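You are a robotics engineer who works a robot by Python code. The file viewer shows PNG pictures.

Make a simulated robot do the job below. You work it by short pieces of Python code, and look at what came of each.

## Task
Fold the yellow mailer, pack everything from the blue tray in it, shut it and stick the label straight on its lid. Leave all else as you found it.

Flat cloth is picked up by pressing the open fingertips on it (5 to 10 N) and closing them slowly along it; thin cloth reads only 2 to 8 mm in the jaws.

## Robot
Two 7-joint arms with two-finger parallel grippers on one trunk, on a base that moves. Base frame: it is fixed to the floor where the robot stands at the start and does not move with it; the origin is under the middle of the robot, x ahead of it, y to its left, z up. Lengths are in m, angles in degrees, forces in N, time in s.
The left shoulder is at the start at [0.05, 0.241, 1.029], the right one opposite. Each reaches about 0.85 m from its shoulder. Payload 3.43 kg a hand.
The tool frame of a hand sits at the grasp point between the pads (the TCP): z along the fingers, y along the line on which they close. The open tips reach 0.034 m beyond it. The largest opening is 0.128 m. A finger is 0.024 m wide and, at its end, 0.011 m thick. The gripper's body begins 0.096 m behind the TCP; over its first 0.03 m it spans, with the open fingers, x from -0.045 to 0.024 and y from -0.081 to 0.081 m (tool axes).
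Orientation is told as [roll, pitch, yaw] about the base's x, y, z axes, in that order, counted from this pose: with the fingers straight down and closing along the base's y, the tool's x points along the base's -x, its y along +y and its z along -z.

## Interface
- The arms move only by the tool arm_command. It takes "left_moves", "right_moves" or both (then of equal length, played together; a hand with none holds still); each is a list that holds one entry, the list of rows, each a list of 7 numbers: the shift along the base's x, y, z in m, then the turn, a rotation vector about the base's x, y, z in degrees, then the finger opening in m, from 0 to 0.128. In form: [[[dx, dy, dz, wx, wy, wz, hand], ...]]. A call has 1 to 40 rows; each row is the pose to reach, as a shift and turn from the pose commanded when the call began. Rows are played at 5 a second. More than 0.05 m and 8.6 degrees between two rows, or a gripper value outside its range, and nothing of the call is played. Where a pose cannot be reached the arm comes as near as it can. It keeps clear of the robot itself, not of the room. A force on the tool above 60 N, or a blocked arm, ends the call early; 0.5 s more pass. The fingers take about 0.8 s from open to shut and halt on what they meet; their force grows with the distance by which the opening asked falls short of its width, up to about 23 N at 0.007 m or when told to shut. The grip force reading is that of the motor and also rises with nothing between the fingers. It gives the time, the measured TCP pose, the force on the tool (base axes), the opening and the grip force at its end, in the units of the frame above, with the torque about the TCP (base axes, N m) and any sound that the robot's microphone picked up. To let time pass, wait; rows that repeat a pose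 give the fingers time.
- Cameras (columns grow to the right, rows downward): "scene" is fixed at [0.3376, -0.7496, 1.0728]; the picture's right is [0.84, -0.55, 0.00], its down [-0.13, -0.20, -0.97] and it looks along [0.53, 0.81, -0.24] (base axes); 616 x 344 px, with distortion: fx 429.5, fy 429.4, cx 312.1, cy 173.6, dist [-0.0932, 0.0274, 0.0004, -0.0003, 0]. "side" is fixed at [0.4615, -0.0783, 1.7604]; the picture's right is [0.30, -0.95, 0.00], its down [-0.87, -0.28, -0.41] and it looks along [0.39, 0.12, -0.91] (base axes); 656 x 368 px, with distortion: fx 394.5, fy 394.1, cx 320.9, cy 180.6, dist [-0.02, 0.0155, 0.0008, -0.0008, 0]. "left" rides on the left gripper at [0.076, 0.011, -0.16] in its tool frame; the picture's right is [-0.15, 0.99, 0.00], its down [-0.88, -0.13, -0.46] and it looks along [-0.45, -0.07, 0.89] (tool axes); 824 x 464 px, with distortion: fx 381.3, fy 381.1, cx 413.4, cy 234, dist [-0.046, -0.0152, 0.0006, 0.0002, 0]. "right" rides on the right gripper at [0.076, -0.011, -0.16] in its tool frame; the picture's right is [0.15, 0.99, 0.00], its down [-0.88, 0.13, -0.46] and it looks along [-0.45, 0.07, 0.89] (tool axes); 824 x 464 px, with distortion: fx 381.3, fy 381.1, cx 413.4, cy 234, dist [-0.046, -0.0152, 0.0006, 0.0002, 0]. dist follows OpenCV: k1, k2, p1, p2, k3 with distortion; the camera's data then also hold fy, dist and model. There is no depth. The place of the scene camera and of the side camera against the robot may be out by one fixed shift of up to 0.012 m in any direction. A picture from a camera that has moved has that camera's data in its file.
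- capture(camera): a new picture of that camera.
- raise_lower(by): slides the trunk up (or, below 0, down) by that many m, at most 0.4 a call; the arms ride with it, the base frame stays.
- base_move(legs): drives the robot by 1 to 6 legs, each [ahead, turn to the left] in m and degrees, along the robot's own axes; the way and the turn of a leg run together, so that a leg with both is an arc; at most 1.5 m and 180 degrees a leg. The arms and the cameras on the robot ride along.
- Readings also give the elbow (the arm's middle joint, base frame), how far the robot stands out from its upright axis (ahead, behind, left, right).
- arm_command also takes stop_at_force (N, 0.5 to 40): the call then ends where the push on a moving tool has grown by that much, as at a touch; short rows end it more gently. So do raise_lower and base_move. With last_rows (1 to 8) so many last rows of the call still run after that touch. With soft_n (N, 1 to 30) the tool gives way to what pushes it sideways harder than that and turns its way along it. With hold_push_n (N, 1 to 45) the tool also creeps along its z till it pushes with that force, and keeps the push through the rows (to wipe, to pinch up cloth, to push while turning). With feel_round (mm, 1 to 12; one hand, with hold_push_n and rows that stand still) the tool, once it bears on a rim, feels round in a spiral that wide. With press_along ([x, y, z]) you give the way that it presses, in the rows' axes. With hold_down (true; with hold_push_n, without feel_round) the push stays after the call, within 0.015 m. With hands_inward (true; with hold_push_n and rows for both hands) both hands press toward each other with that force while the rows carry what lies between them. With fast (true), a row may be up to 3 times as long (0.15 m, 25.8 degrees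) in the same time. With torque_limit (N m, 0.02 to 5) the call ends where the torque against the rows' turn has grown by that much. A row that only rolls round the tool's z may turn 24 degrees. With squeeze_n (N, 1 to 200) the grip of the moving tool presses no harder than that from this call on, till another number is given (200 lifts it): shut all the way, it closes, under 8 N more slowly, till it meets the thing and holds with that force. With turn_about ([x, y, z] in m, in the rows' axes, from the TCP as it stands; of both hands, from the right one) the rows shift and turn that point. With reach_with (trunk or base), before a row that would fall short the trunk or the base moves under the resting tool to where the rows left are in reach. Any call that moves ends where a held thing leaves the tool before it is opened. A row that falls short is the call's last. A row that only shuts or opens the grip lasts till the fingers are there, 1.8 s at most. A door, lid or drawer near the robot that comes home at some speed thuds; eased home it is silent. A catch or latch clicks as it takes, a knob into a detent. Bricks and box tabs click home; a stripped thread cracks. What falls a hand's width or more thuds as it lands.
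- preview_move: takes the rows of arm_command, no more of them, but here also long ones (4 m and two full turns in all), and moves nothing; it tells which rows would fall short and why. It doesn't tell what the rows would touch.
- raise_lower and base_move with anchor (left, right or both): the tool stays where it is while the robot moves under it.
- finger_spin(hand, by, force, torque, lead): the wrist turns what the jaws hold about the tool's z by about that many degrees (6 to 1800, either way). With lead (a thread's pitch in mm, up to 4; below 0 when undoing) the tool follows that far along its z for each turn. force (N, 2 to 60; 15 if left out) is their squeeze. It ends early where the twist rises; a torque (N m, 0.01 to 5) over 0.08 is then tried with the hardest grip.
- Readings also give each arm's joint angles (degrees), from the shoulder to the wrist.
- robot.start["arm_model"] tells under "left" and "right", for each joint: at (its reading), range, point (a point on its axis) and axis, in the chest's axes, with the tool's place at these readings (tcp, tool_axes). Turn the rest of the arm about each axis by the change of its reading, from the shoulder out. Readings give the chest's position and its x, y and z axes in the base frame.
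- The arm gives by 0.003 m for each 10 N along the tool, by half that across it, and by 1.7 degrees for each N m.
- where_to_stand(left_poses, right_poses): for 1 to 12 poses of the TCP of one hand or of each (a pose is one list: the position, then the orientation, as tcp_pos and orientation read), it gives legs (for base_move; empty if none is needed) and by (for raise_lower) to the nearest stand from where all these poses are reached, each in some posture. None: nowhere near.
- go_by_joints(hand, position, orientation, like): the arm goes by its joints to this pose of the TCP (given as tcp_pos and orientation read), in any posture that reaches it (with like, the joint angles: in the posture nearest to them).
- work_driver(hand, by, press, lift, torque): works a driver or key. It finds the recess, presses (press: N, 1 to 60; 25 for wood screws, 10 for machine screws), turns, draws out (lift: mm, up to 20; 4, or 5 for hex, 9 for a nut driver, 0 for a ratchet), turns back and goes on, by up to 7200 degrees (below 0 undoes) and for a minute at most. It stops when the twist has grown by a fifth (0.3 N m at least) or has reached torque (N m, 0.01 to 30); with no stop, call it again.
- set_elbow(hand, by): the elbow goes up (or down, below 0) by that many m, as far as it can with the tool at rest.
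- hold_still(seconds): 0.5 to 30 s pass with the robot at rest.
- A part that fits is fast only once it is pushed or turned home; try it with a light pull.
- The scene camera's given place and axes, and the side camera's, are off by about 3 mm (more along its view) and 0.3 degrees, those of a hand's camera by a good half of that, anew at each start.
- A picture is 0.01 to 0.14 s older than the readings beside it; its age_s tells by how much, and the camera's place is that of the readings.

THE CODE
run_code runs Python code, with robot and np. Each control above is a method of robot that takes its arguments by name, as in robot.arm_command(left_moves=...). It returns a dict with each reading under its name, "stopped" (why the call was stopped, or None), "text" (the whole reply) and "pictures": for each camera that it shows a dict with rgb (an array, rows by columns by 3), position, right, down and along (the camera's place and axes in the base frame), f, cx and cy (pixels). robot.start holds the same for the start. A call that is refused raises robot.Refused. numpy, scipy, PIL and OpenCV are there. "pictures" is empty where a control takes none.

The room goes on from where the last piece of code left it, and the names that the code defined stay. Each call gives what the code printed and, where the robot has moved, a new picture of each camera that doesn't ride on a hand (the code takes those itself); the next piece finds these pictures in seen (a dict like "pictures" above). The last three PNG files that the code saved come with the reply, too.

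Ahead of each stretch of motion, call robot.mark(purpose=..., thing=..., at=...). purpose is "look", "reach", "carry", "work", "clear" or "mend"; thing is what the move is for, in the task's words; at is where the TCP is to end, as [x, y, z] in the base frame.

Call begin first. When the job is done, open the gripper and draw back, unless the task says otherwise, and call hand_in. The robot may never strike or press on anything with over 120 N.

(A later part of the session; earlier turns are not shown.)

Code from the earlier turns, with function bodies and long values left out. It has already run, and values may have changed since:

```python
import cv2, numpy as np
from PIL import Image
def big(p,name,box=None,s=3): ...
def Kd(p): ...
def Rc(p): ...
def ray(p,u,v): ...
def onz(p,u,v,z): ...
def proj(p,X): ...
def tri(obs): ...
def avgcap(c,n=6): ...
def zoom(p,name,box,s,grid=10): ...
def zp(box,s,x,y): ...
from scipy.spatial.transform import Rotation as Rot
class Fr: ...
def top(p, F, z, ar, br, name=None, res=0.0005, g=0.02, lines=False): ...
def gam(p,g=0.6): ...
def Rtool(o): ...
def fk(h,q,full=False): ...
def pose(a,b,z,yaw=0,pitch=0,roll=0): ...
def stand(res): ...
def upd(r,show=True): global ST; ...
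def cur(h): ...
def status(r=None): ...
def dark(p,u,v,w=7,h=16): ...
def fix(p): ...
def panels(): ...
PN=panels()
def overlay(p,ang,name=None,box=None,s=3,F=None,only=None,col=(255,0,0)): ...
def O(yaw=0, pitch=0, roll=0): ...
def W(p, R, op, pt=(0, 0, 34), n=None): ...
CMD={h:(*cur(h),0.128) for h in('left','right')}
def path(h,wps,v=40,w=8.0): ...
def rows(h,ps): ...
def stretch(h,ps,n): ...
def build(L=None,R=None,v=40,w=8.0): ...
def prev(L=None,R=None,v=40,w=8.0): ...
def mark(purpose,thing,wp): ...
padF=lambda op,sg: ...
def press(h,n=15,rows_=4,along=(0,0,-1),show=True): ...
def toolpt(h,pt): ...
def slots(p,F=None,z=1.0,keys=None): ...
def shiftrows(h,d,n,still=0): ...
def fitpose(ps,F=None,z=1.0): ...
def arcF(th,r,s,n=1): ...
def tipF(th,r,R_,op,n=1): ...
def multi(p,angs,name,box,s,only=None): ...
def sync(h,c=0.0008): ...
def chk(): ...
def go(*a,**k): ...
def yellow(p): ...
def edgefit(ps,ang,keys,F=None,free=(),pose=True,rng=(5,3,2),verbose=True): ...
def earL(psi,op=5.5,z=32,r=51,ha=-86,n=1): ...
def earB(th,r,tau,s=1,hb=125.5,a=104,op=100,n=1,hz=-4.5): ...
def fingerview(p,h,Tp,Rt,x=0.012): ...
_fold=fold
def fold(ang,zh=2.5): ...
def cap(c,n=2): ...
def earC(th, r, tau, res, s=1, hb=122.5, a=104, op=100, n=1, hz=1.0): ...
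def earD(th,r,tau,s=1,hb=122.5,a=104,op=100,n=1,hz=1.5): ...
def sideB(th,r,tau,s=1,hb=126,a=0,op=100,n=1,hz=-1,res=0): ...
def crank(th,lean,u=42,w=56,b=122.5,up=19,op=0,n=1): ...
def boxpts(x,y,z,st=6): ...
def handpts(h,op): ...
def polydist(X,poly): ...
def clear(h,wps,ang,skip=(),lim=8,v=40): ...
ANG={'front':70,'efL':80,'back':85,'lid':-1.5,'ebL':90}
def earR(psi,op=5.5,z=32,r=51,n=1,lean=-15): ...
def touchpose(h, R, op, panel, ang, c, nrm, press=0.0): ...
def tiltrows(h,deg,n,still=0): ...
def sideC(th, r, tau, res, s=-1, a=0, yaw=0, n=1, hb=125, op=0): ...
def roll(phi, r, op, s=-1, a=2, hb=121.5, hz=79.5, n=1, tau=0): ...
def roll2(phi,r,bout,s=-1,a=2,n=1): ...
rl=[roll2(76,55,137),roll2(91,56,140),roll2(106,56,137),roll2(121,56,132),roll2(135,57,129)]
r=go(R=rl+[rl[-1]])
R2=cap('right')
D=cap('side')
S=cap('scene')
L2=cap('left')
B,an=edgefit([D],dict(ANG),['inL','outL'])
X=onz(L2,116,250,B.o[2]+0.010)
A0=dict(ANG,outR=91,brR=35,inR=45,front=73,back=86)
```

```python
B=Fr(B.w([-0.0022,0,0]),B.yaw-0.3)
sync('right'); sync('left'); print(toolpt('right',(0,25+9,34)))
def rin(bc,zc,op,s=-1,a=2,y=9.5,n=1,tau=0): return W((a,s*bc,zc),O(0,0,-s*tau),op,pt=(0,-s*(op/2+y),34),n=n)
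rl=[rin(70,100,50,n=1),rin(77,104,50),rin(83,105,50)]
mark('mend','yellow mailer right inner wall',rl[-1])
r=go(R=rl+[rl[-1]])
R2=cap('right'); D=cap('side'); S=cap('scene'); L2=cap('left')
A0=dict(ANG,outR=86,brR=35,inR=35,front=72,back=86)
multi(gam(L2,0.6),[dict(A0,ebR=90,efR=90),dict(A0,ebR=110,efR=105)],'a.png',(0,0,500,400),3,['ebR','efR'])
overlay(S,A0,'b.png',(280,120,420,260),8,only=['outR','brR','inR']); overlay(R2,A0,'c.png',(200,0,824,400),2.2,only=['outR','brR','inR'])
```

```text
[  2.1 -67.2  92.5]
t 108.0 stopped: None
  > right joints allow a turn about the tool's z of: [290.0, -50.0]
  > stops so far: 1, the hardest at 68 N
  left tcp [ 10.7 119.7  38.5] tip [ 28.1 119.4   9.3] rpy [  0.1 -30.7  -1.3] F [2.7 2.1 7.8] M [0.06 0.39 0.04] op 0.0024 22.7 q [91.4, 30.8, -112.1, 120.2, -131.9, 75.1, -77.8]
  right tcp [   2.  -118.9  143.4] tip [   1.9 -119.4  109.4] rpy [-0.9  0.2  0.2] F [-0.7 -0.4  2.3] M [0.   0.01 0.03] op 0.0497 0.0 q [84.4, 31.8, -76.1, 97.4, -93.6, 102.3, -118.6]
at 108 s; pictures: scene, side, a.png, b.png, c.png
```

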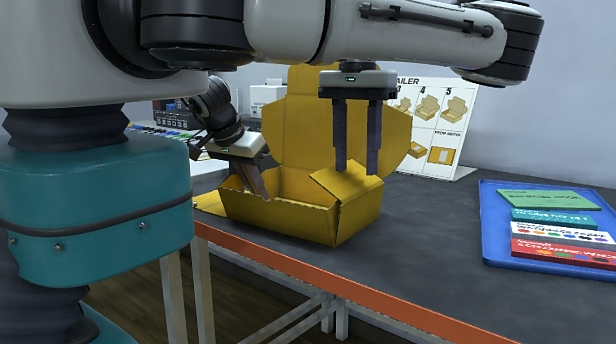

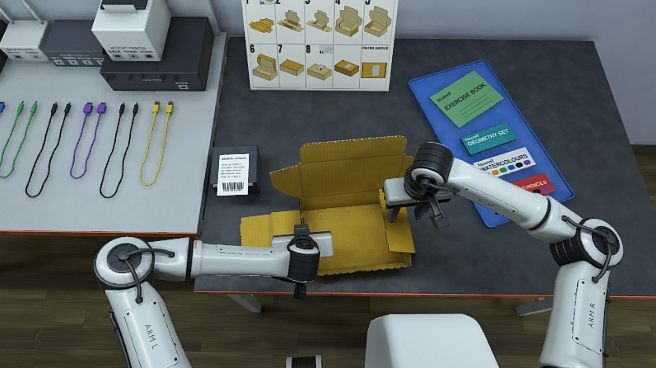

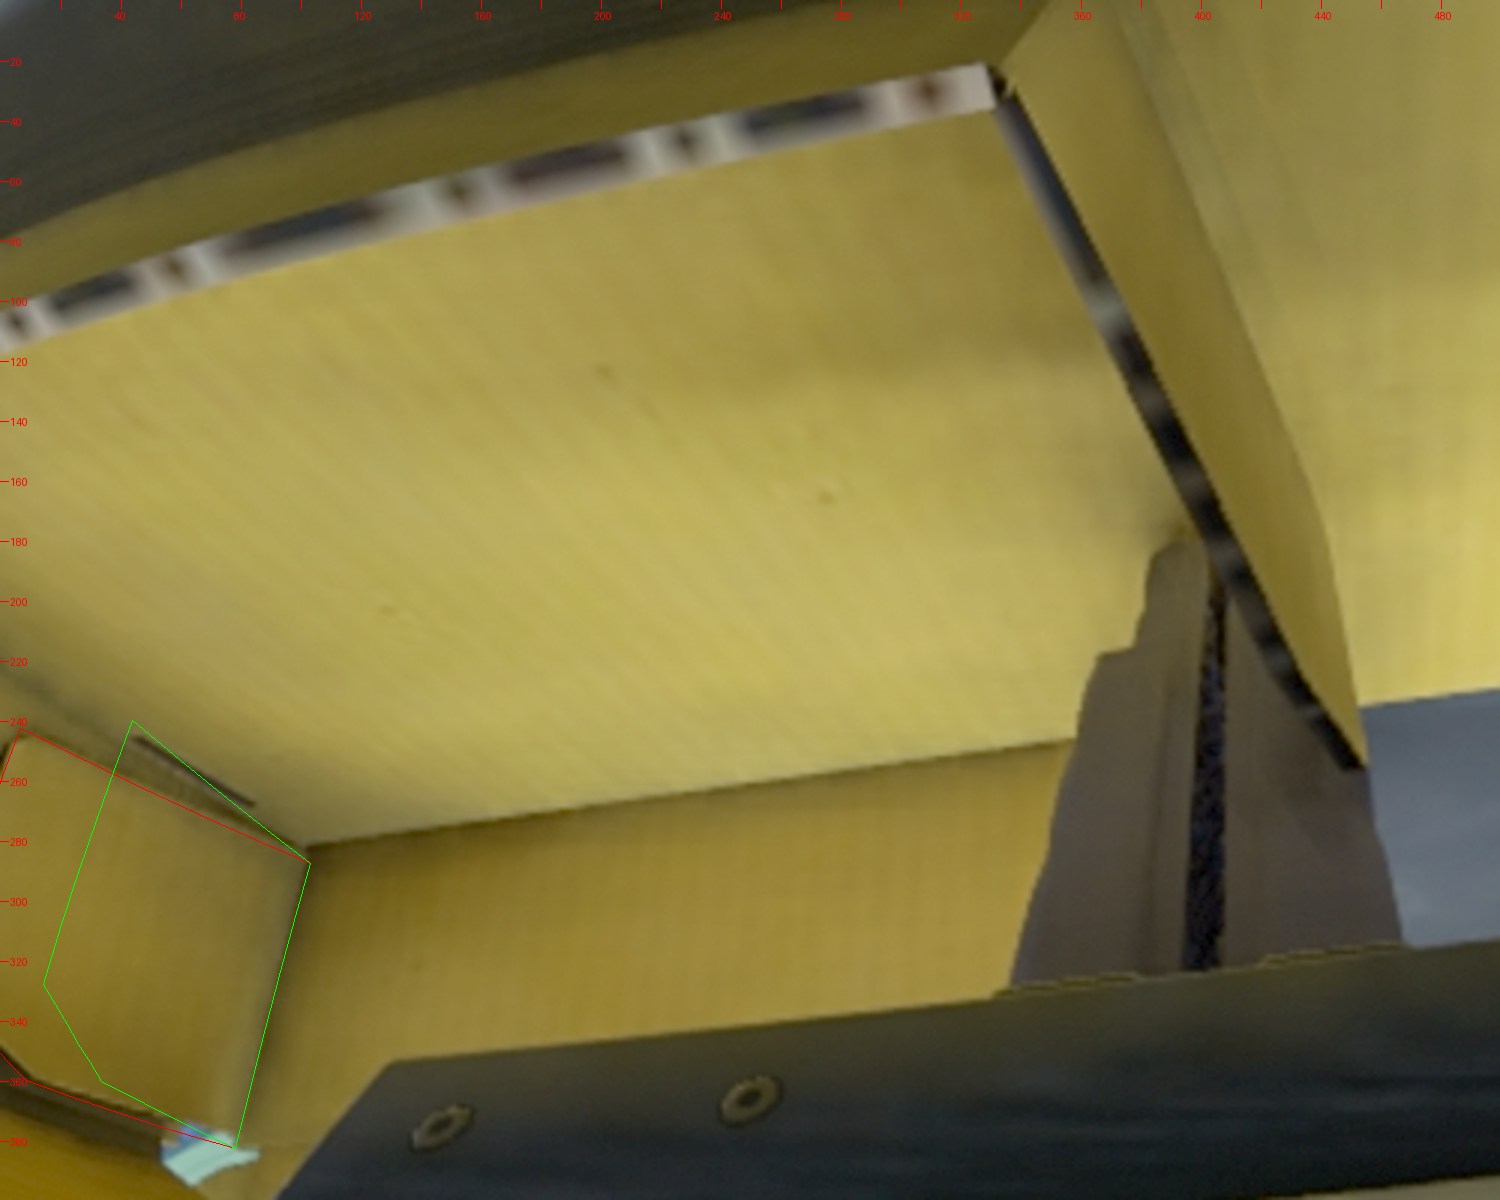

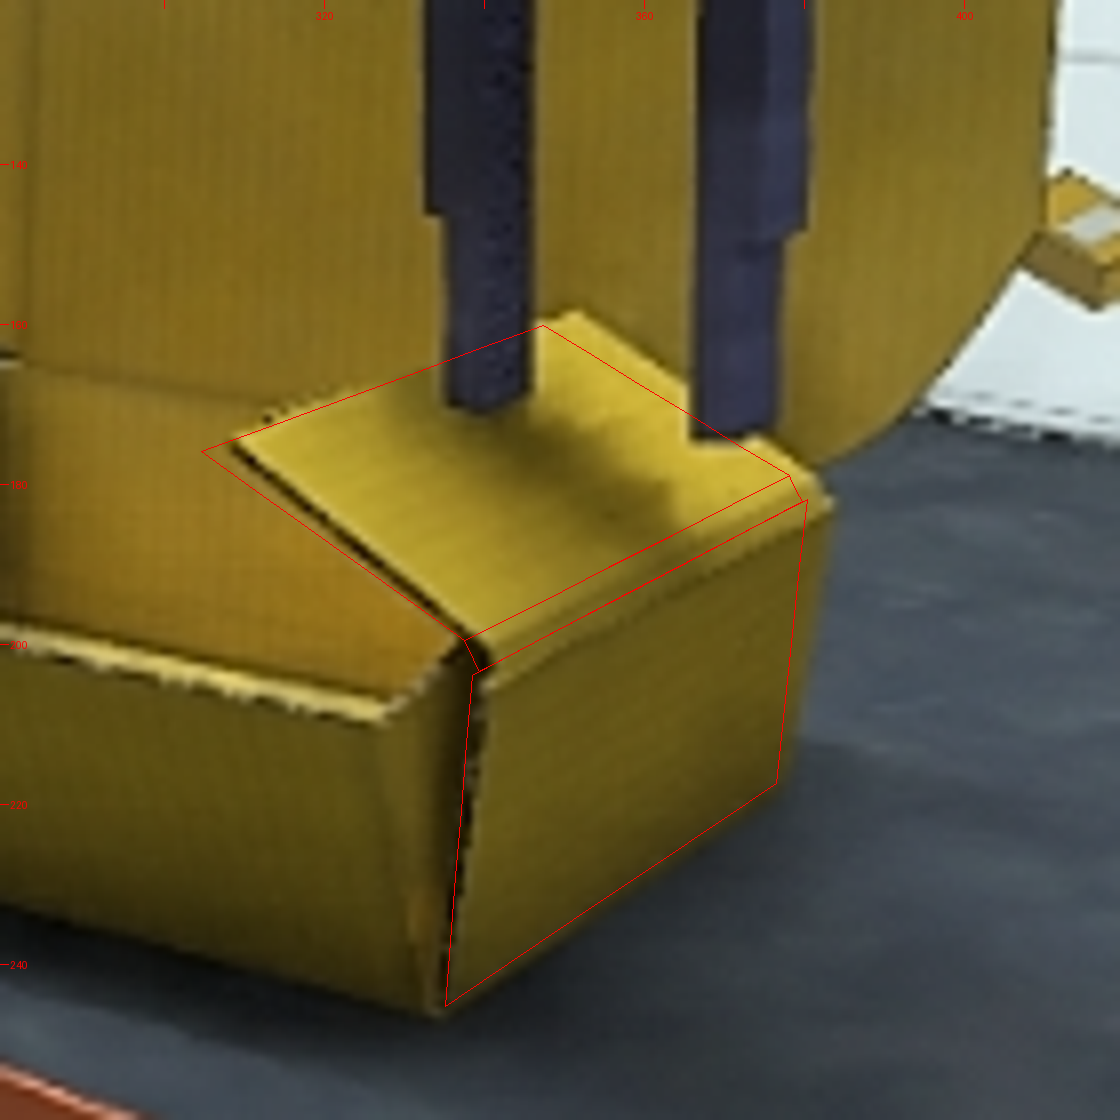

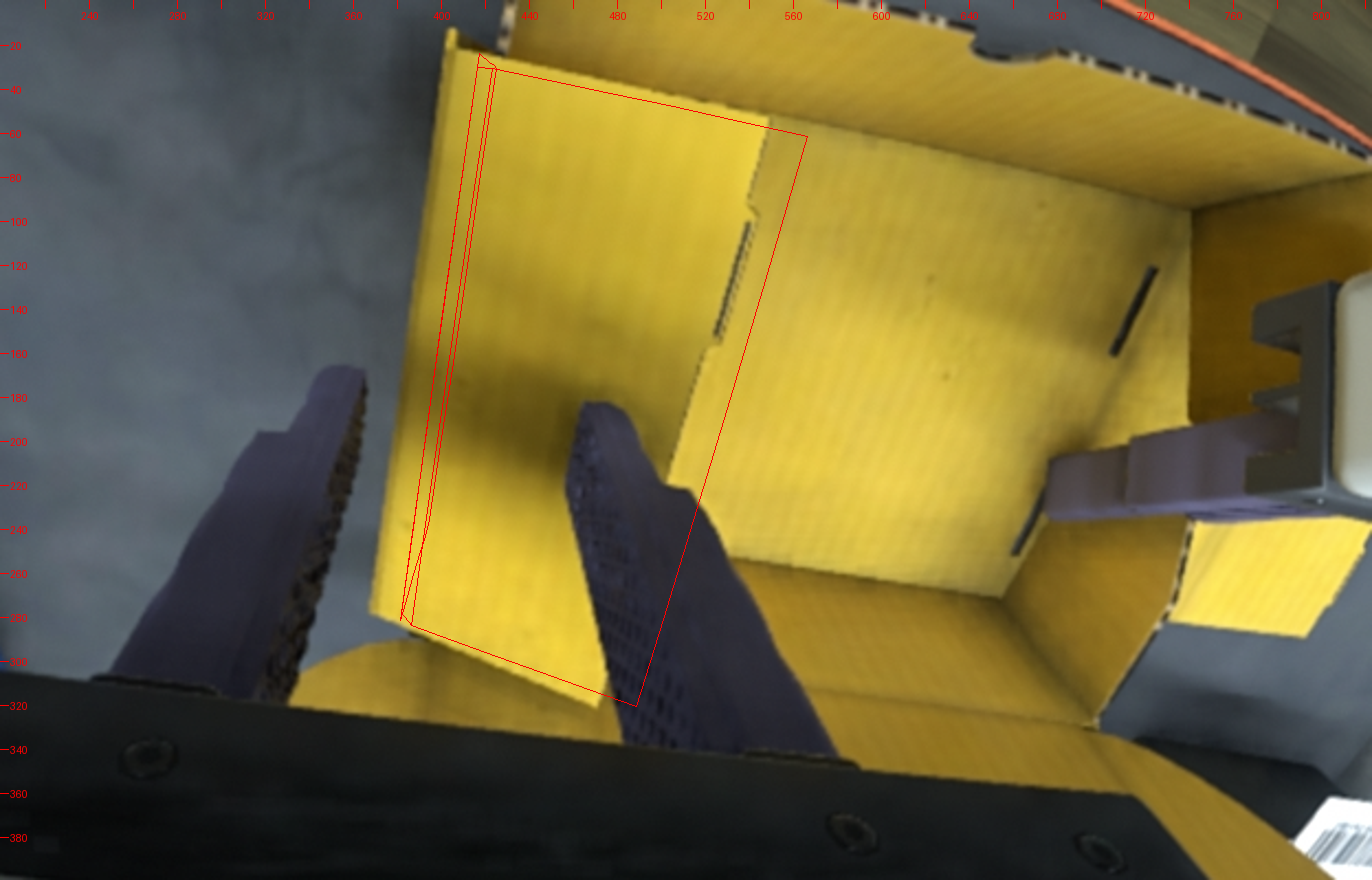

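```python
import inspect
D=cap('side');S=cap('scene');Lc=cap('left');Rc=cap('right')
zoom(D,'d.png',(150,60,560,368),3)
Image.fromarray(np.vstack([Lc['rgb'],Rc['rgb']])).resize((1236,1392)).save('h.png')
zoom(S,'s.png',(60,60,460,344),3)
```

```text
at 108 s; pictures: d.png, h.png, s.png
```

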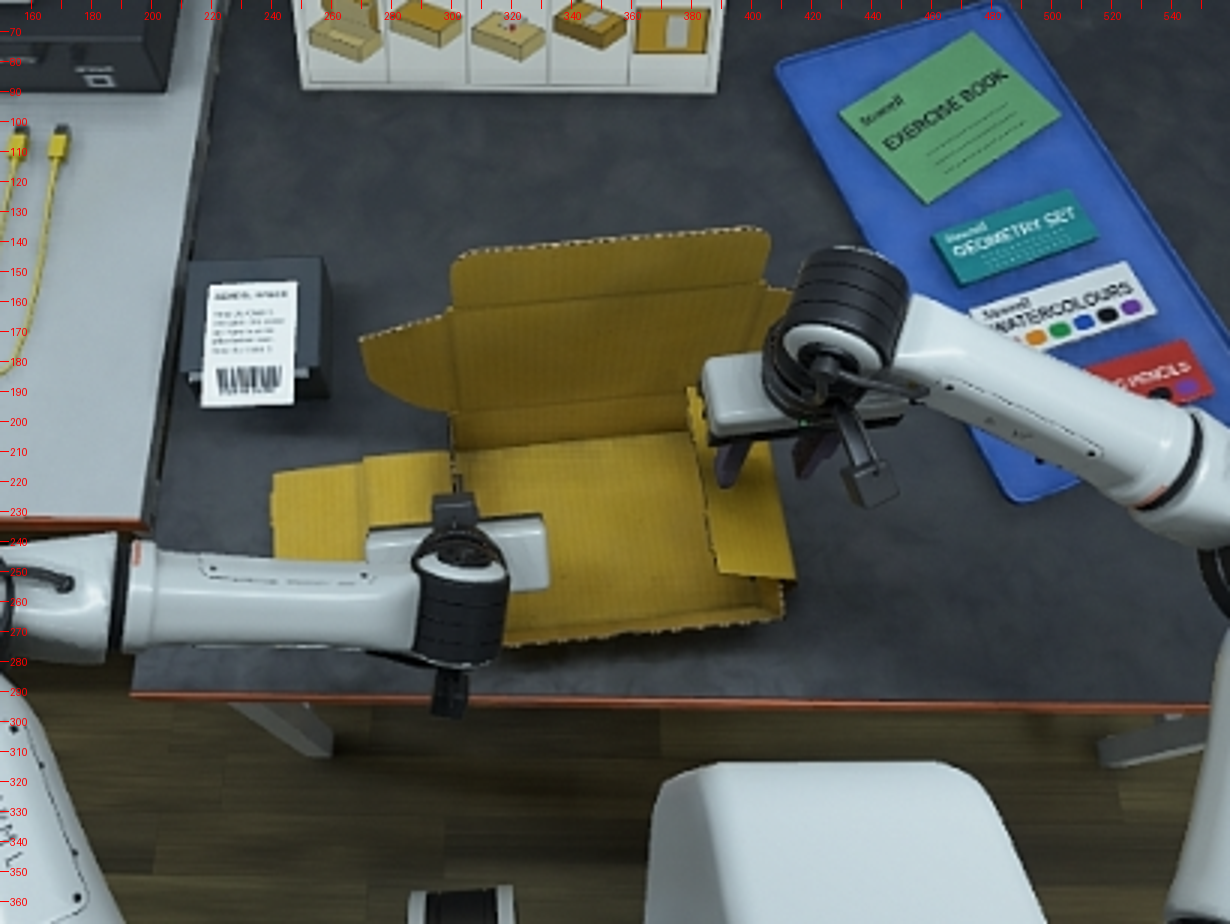

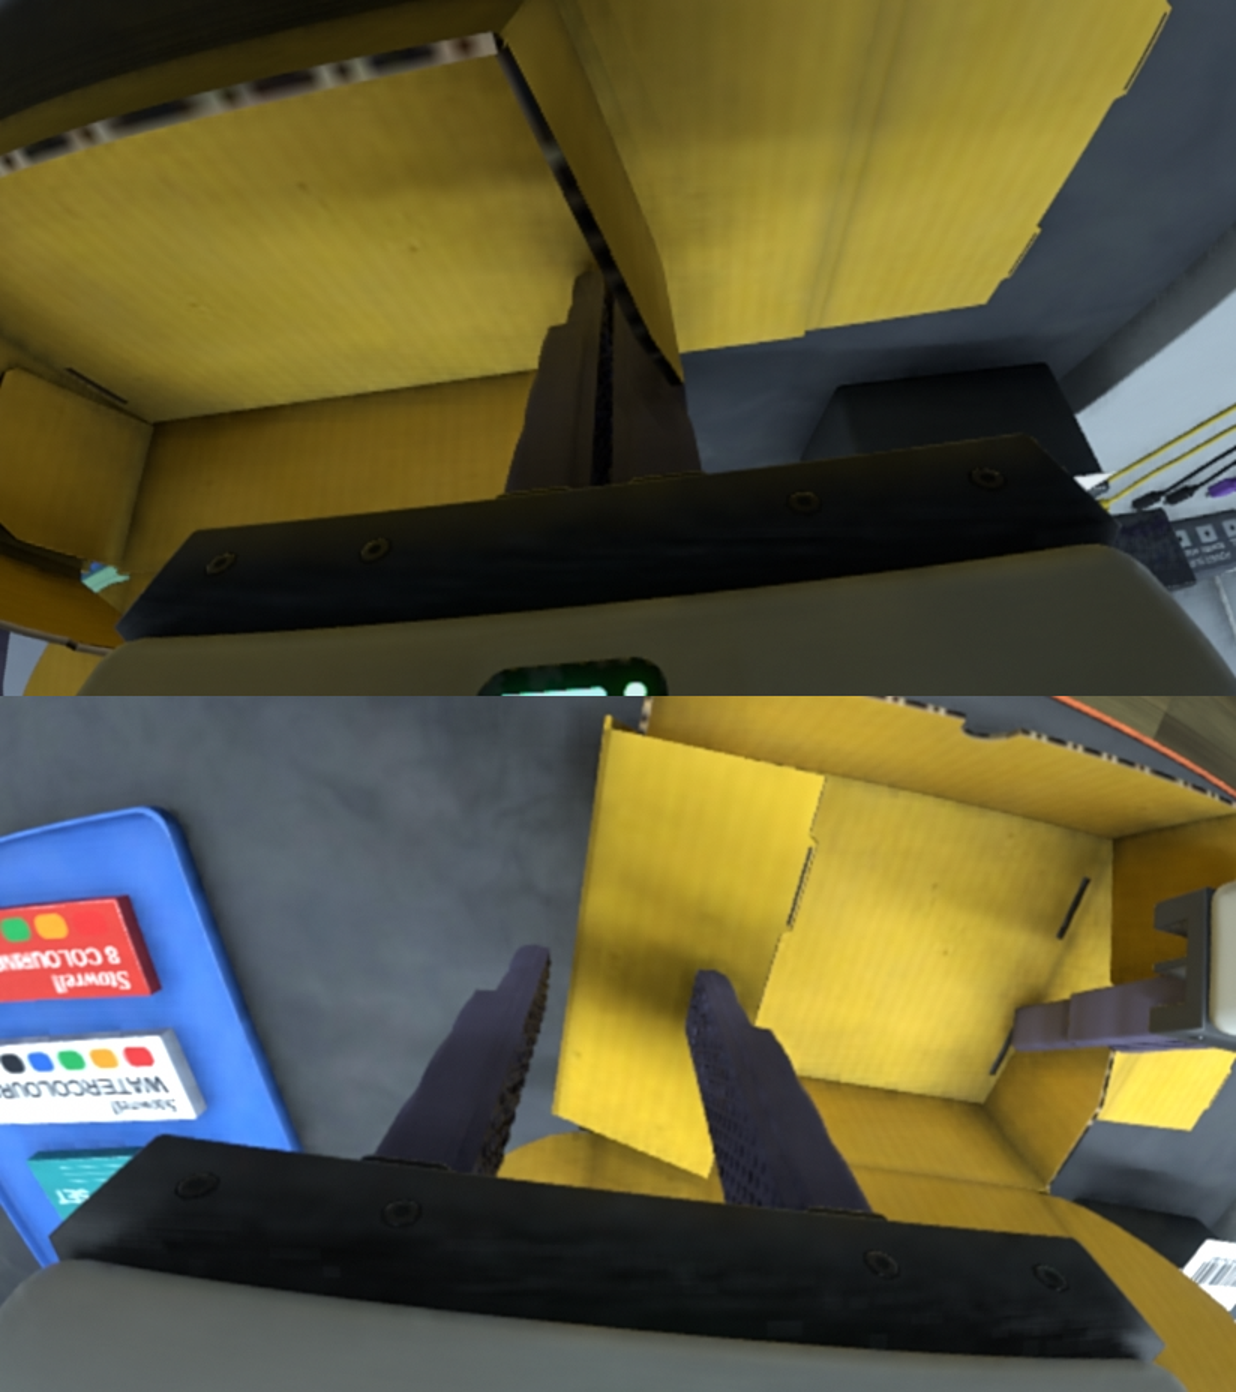

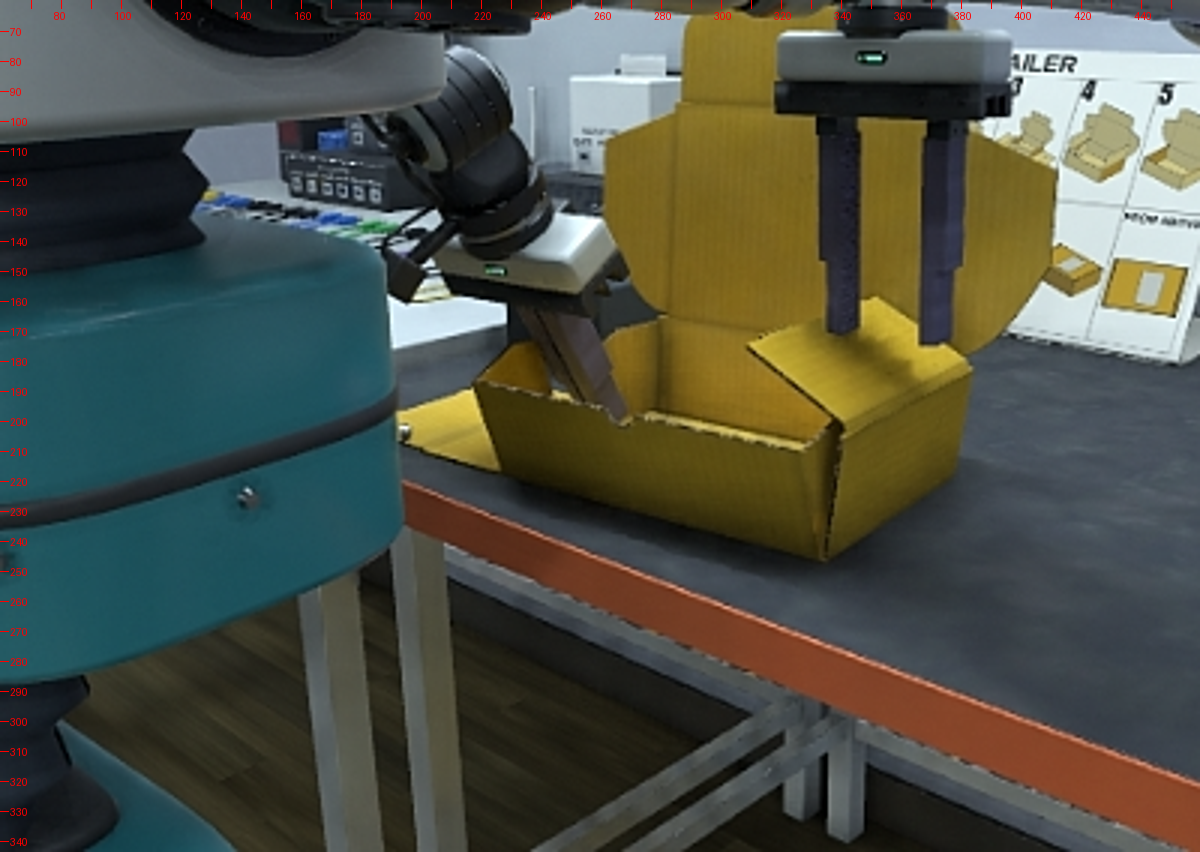

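```python
status()
for k in ['front','efR','ebR','outR','brR','inR']: print(k,PN[k])
A1=dict(ANG); A1.update(front=72,outR=85,brR=32,inR=33)
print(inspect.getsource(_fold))
multi(D,[A1],'d.png',(230,130,440,290),6)
multi(Rc,[A1],'r.png',(300,0,824,340),2.6)
multi(S,[A1],'s.png',(190,130,400,260),6)
```

```text
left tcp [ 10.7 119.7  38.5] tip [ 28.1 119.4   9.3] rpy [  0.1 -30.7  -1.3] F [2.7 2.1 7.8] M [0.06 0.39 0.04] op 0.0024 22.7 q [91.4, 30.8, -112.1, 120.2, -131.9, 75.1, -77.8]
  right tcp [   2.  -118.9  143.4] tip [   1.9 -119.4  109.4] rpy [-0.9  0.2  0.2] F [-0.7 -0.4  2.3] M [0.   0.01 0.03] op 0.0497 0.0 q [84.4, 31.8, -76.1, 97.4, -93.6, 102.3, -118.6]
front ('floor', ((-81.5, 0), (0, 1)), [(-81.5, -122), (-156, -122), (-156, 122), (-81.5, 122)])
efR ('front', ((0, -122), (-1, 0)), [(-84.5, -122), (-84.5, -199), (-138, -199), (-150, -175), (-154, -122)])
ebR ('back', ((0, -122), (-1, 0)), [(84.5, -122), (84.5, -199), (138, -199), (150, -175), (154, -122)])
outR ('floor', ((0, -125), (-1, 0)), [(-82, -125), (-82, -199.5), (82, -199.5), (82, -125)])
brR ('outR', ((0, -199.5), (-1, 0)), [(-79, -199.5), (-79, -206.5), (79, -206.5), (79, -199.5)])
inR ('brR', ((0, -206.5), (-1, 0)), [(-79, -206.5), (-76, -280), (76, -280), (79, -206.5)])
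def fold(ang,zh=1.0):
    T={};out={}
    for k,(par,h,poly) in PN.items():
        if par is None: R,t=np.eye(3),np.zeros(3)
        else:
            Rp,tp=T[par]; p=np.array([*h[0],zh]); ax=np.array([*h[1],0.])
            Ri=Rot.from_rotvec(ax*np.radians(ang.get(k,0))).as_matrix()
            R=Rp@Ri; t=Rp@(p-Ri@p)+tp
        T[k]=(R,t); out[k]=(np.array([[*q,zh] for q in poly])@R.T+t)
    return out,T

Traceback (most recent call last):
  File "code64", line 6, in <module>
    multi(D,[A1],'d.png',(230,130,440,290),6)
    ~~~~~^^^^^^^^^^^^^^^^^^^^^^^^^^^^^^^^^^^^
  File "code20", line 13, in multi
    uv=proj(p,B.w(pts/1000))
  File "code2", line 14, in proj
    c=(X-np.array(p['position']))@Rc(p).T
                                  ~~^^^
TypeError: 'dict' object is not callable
at 108 s; pictures: none, as the robot has not moved
```

```python
RH=Rc; LH=Lc
def Rc(p): return np.array([p['right'],p['down'],p['along']],float)
A1=dict(ANG); A1.update(front=72,outR=85,brR=32,inR=33)
multi(D,[A1],'d.png',(230,130,440,290),6)
multi(RH,[A1],'r.png',(300,0,824,340),2.6)
multi(S,[A1],'s.png',(190,130,400,260),6)
```

```text
at 108 s; pictures: d.png, r.png, s.png
```

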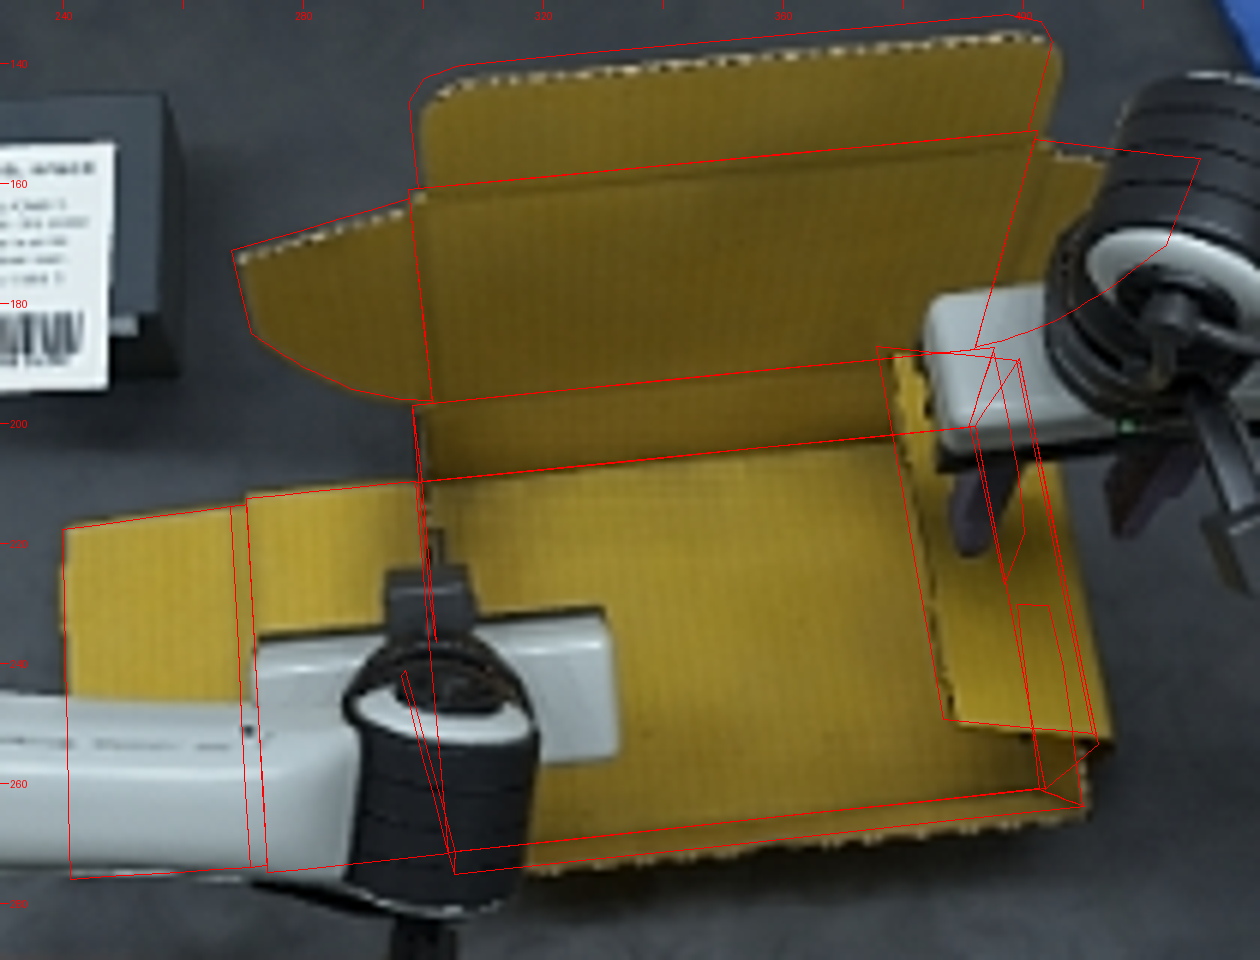

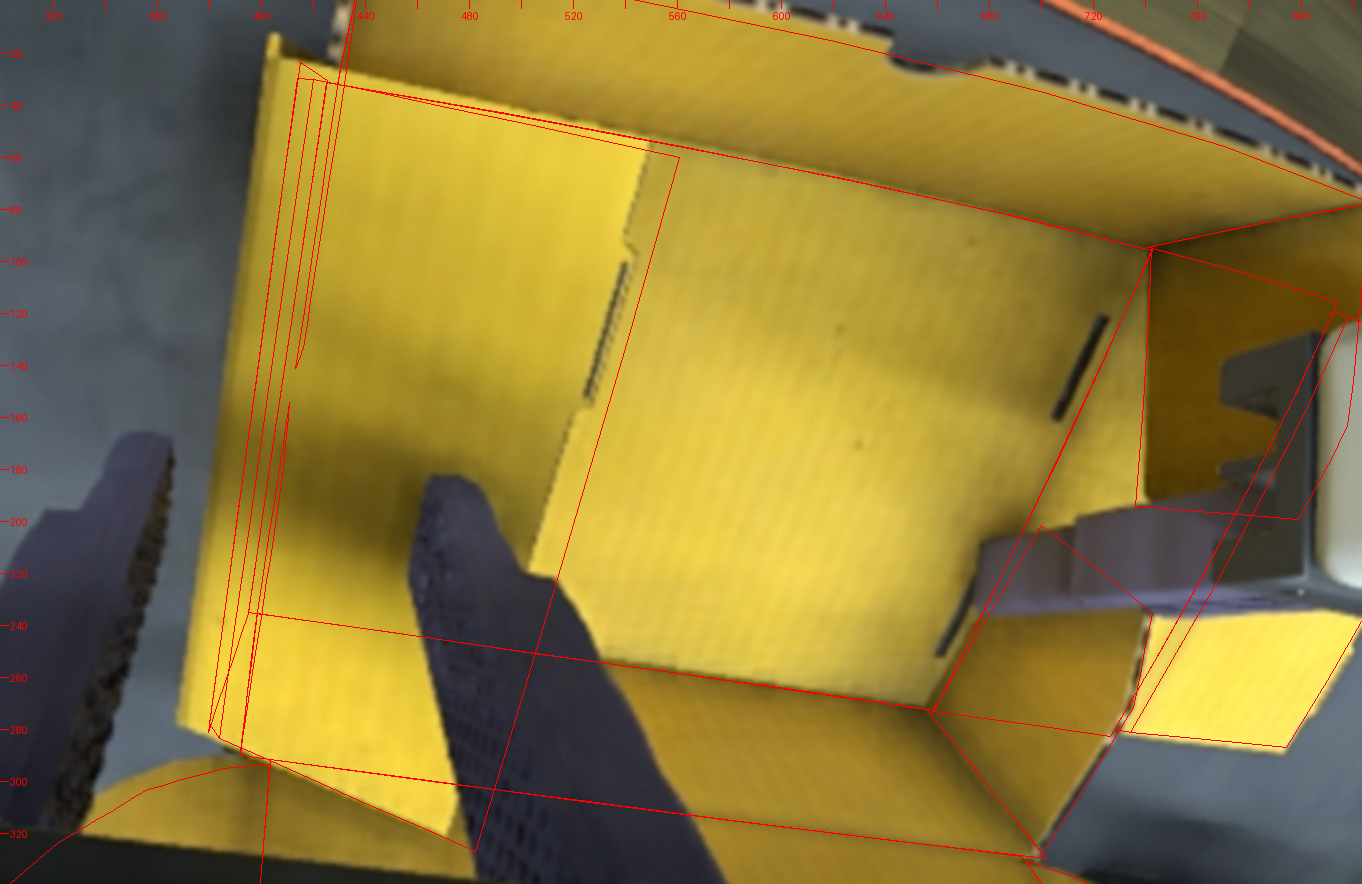

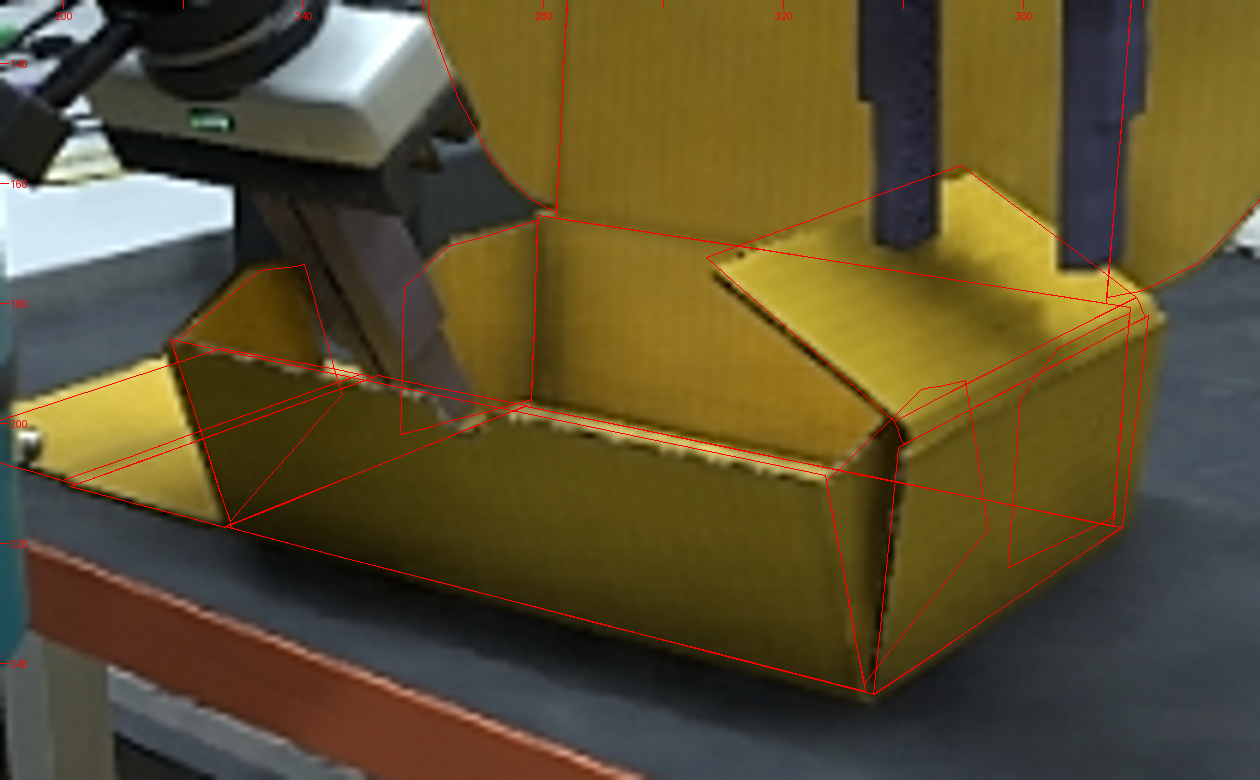

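```python
F1,A2=edgefit([D],A1,['front','lid','tuck','duL','outL','inL'],B,free=('back','front'))
F2,A3=edgefit([D,RH],A1,['front','lid','tuck','duL','outL','inL'],B,free=('back','front'),rng=(6,4,3))
# points from the right camera
def l3(p,u,v,z):
    o,d=ray(p,u,v); zz=B.o[2]+z/1000; return (B.l(o+d*(zz-o[2])/d[2])*1000).round(1)
for nm,(x,y) in dict(slotF0=(1104,316),slotF1=(1057,419),slotR1=(940,656),cornerRL=(930,708),cornerFL=(1151,247)).items():
    print(nm,l3(RH,x/2.6+300-.5,y/2.6-.5,3))
for nm,(x,y) in dict(slotRR0=(66,368),slotRR1=(126,402),cornerRR=(153,422)).items():
    print(nm,l3(LH,x/1.5-.5,y/1.5-.5,3))
# right wall top crease corners by triangulation
def tr(*obs):
    A=np.zeros((3,3));b=np.zeros(3)
    for p,u,v in obs:
        o,d=ray(p,u,v); M=np.eye(3)-np.outer(d,d); A+=M;b+=M@o
    X=np.linalg.solve(A,b); return (B.l(X)*1000).round(1),[np.round(proj(p,X)[0]-[u,v],1) for p,u,v in obs]
print('outer top front',tr((RH,272/2.6+299.5,34/2.6-.5),(S,899/6+189.5,452/6+129.5),(D,1112/6+229.5,744/6+129.5)))
print('outer top rear',tr((RH,178/2.6+299.5,722/2.6-.5),(S,1166/6+189.5,320/6+129.5)))
print('inner free front',tr((RH,650/2.6+299.5,142/2.6-.5),(S,712/6+189.5,266/6+129.5),(D,955/6+229.5,724/6+129.5)))
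print('inner free rear',tr((RH,446/2.6+299.5,836/2.6-.5),(S,965/6+189.5,172/6+129.5),(D,893/6+229.5,352/6+129.5)))
```

```text
edgefit [-1.  -1.  -0.6 86.4 70. ] n [111] med 0.19 | in BT [-15.2  -5.    0. ] 2.63
edgefit [-0.8 -0.5 -0.7 86.5 70.5] n [112, 47] med 0.22 | in BT [-15.1  -4.6   0. ] 2.5
slotF0 [-60.2 118.1   3. ]
slotF1 [-27.2 117.9   3. ]
slotR1 [ 59.7 116.7   3. ]
cornerRL [ 80.6 122.6   3. ]
cornerFL [-82.3 123.7   3. ]
slotRR0 [  23.2 -115.4    3. ]
slotRR1 [  55.3 -114.7    3. ]
cornerRR [  76.1 -119.     3. ]
outer top front (array([ -85.2, -136.1,   77.9]), [array([3. , 2.7]), array([ 1.4, -0.4]), array([0.1, 1.1])])
outer top rear (array([  79. , -139.5,   77.2]), [array([ 0.9, -0.5]), array([ 0.3, -0.1])])
inner free front (array([-78., -69., 118.]), [array([ 2.1, -0.5]), array([0.5, 0.1]), array([-0. ,  0.1])])
inner free rear (array([ 72.6, -70.5, 118.9]), [array([ 3.2, -0.3]), array([ 1.2, -0.1]), array([-0.1,  0.3])])
at 108 s; pictures: none, as the robot has not moved
```

```python
B=Fr(B.w([-0.0015,-0.0012,0]),B.yaw-0.6)
ANG.update(front=70.5,back=86.4,outR=82.5,brR=34,inR=34,ebL=90,efL=80)
status()
p,R=cur('left')
hinge=B.w([0.083,0.122,0.030]); ax=B.R@np.array([np.cos(np.radians(86.4)),0,np.sin(np.radians(86.4))])
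o=float(CMD['left'][2]); print(o)
rows=[[0,0,0.0035,*(ax*d),o] for d in (0,3,6)]
rows=[[float(x) for x in r] for r in rows]
print(robot.preview_move(left_moves=[rows])['text'])
mark('work','yellow mailer',p)
r=upd(robot.arm_command(left_moves=[rows],turn_about=[float(x) for x in hinge-p])); sync('left')
r=press('left',16,3)
D=cap('side');S=cap('scene');LH=cap('left');RH=cap('right')
ANG['ebL']=96
multi(D,[ANG],'d.png',(230,130,440,290),6)
Image.fromarray(np.vstack([LH['rgb'],RH['rgb']])).resize((1236,1392)).save('h.png')
```

```text
left tcp [ 11.  121.   38.5] tip [ 28.3 120.9   9.3] rpy [  0.1 -30.7  -0.7] F [2.6 2.1 7.8] M [0.06 0.39 0.04] op 0.0024 22.7 q [91.4, 30.8, -112.1, 120.2, -131.9, 75.1, -77.8]
  right tcp [   4.7 -117.6  143.4] tip [   4.6 -118.1  109.4] rpy [-0.9  0.2  0.8] F [-0.7 -0.4  2.3] M [0.   0.01 0.03] op 0.0497 0.0 q [84.4, 31.8, -76.1, 97.4, -93.6, 102.3, -118.6]
0.0
every row is in reach
t 109.2 stopped: None
  > left joints allow a turn about the tool's z of: [120.0, -280.0]
  > stops so far: 1, the hardest at 68 N
  left tcp [ 11.6 114.8  40.2] tip [ 28.5 116.7  10.8] rpy [  0.6 -30.    5.1] F [0.6 0.1 2.2] M [-0.01  0.61 -0.08] op 0.0023 22.9 q [90.8, 27.2, -110.3, 117.8, -129.0, 79.6, -73.1]
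  right tcp [   5.4 -119.   143.6] tip [   5.3 -119.5  109.6] rpy [-0.9  0.2  0.8] F [-0.1  0.9  2.5] M [0.11 0.01 0.  ] op 0.0497 0.0 q [84.4, 32.0, -76.1, 97.5, -93.6, 102.3, -118.6]
t 109.9 stopped: None
  > left joints allow a turn about the tool's z of: [120.0, -280.0]
  > stops so far: 1, the hardest at 68 N
  left tcp [ 11.9 115.   37.9] tip [ 28.8 116.8   8.5] rpy [  0.6 -30.    5. ] F [-1.3  2.3 15.6] M [ 0.13  0.89 -0.07] op 0.0023 23.0 q [90.6, 27.0, -110.3, 117.5, -129.1, 79.5, -73.1]
  right tcp [   5.1 -119.3  143.3] tip [   5.1 -119.9  109.3] rpy [-1.   0.1  0.7] F [1.5 0.  1.9] M [ 0.03 -0.03 -0.04] op 0.0496 0.0 q [84.3, 32.0, -76.2, 97.5, -93.8, 102.3, -118.5]
at 110 s; pictures: scene, side, d.png, h.png
```

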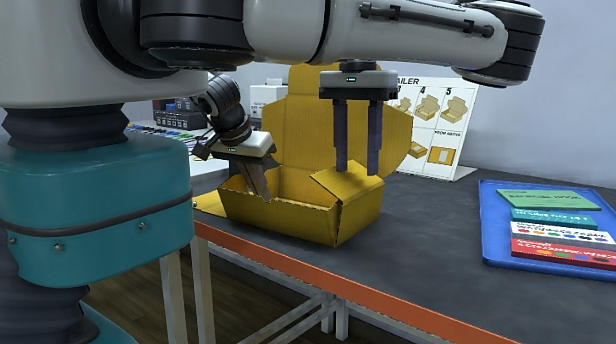

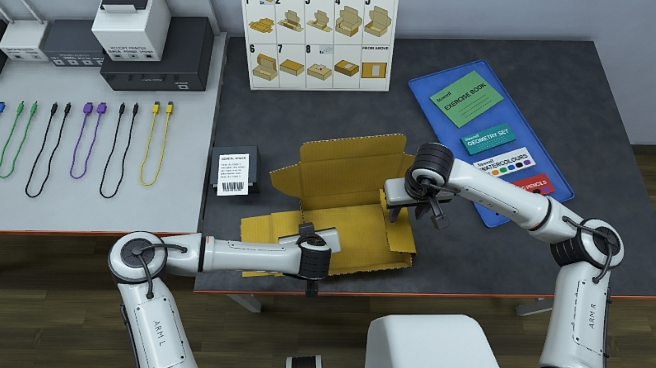

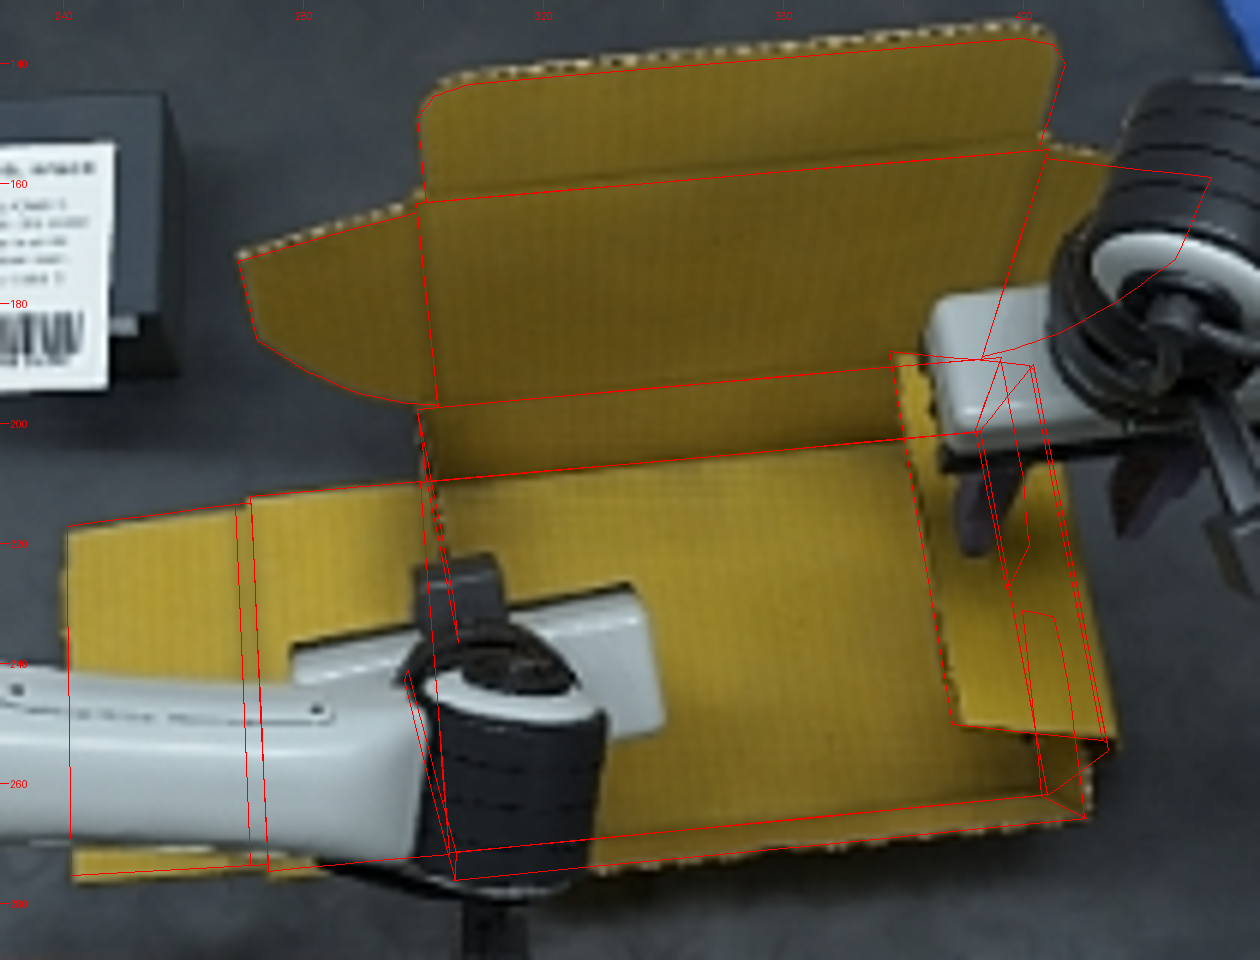

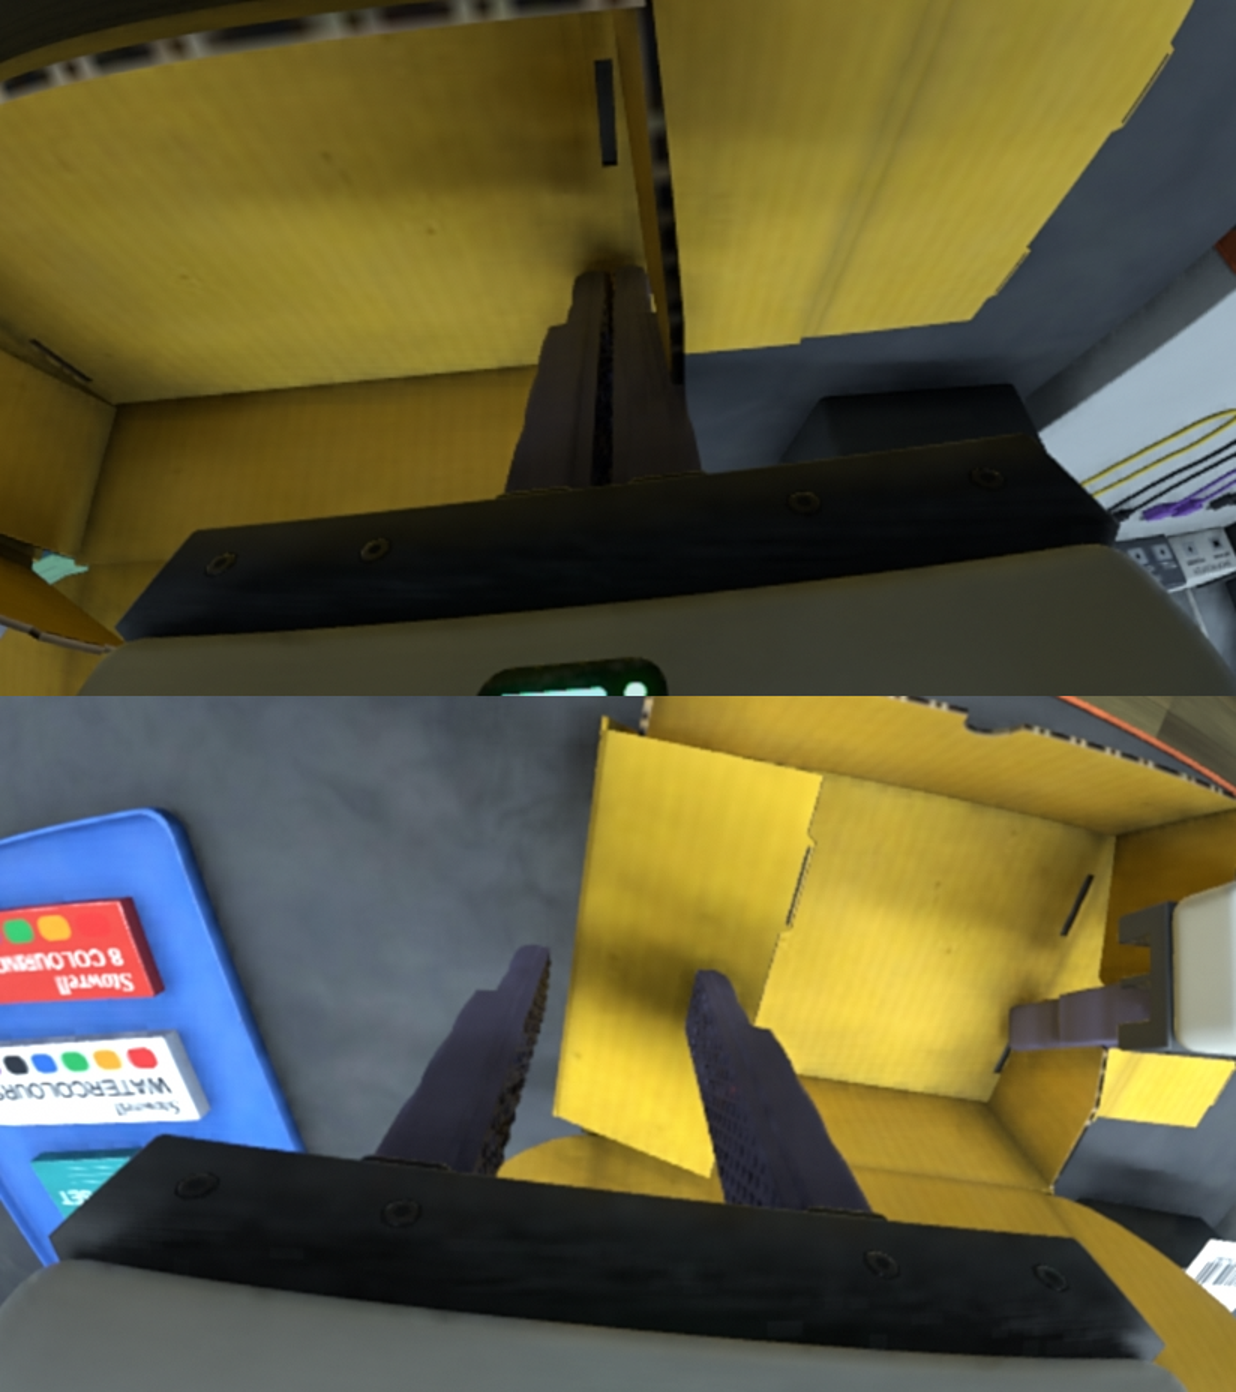

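```python
p,R=cur('left'); piv=R@np.array([0,0,0.015]); ax=R[:,1]*np.sign(R[:,1]@B.R[:,1])
rows=[[0,0,0,*map(float,ax*d),0.0] for d in (4,9,14,18,20,20)]
print(robot.preview_move(left_moves=[rows])['text'])
mark('work','yellow mailer',p+piv-Rot.from_rotvec(np.radians(ax*20)).apply(piv))
r=upd(robot.arm_command(left_moves=[rows],turn_about=[float(x) for x in piv],hold_push_n=17,press_along=[0,0,-1],hold_down=True)); sync('left')
D=cap('side');S=cap('scene');LH=cap('left');RH=cap('right')
F1,A2=edgefit([D],ANG,['front','lid','tuck','duL','outL','inL'],B,free=('back','front'))
multi(D,[ANG],'d.png',(230,130,440,290),6)
Image.fromarray(np.vstack([LH['rgb'],RH['rgb']])).resize((1236,1392)).save('h.png')
```

```text
every row is in reach
t 111.3 stopped: None
  > left joints allow a turn about the tool's z of: [80.0, -290.0]
  > stops so far: 1, the hardest at 68 N
  left tcp [ 15.3 113.2  38.8] tip [ 22.7 114.3   5.6] rpy [  0.7 -12.7   5.1] F [-6.2  0.5 14.6] M [ 0.21 -0.57  0.03] op 0.0025 22.9 q [90.9, 27.6, -104.7, 104.8, -105.9, 76.0, -91.6]
  right tcp [   4.5 -118.2  143.7] tip [   4.5 -118.7  109.7] rpy [-0.9  0.1  0.8] F [1.1 0.4 2. ] M [ 0.03 -0.02  0.01] op 0.0497 0.0 q [84.3, 31.9, -76.1, 97.5, -93.7, 102.3, -118.6]
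edgefit [-2.   0.7 -0.7 83.6 71.6] n [108] med 0.14 | in BT [-17.7  -4.6   0. ] 1.93
at 111 s; pictures: scene, side, d.png, h.png
```

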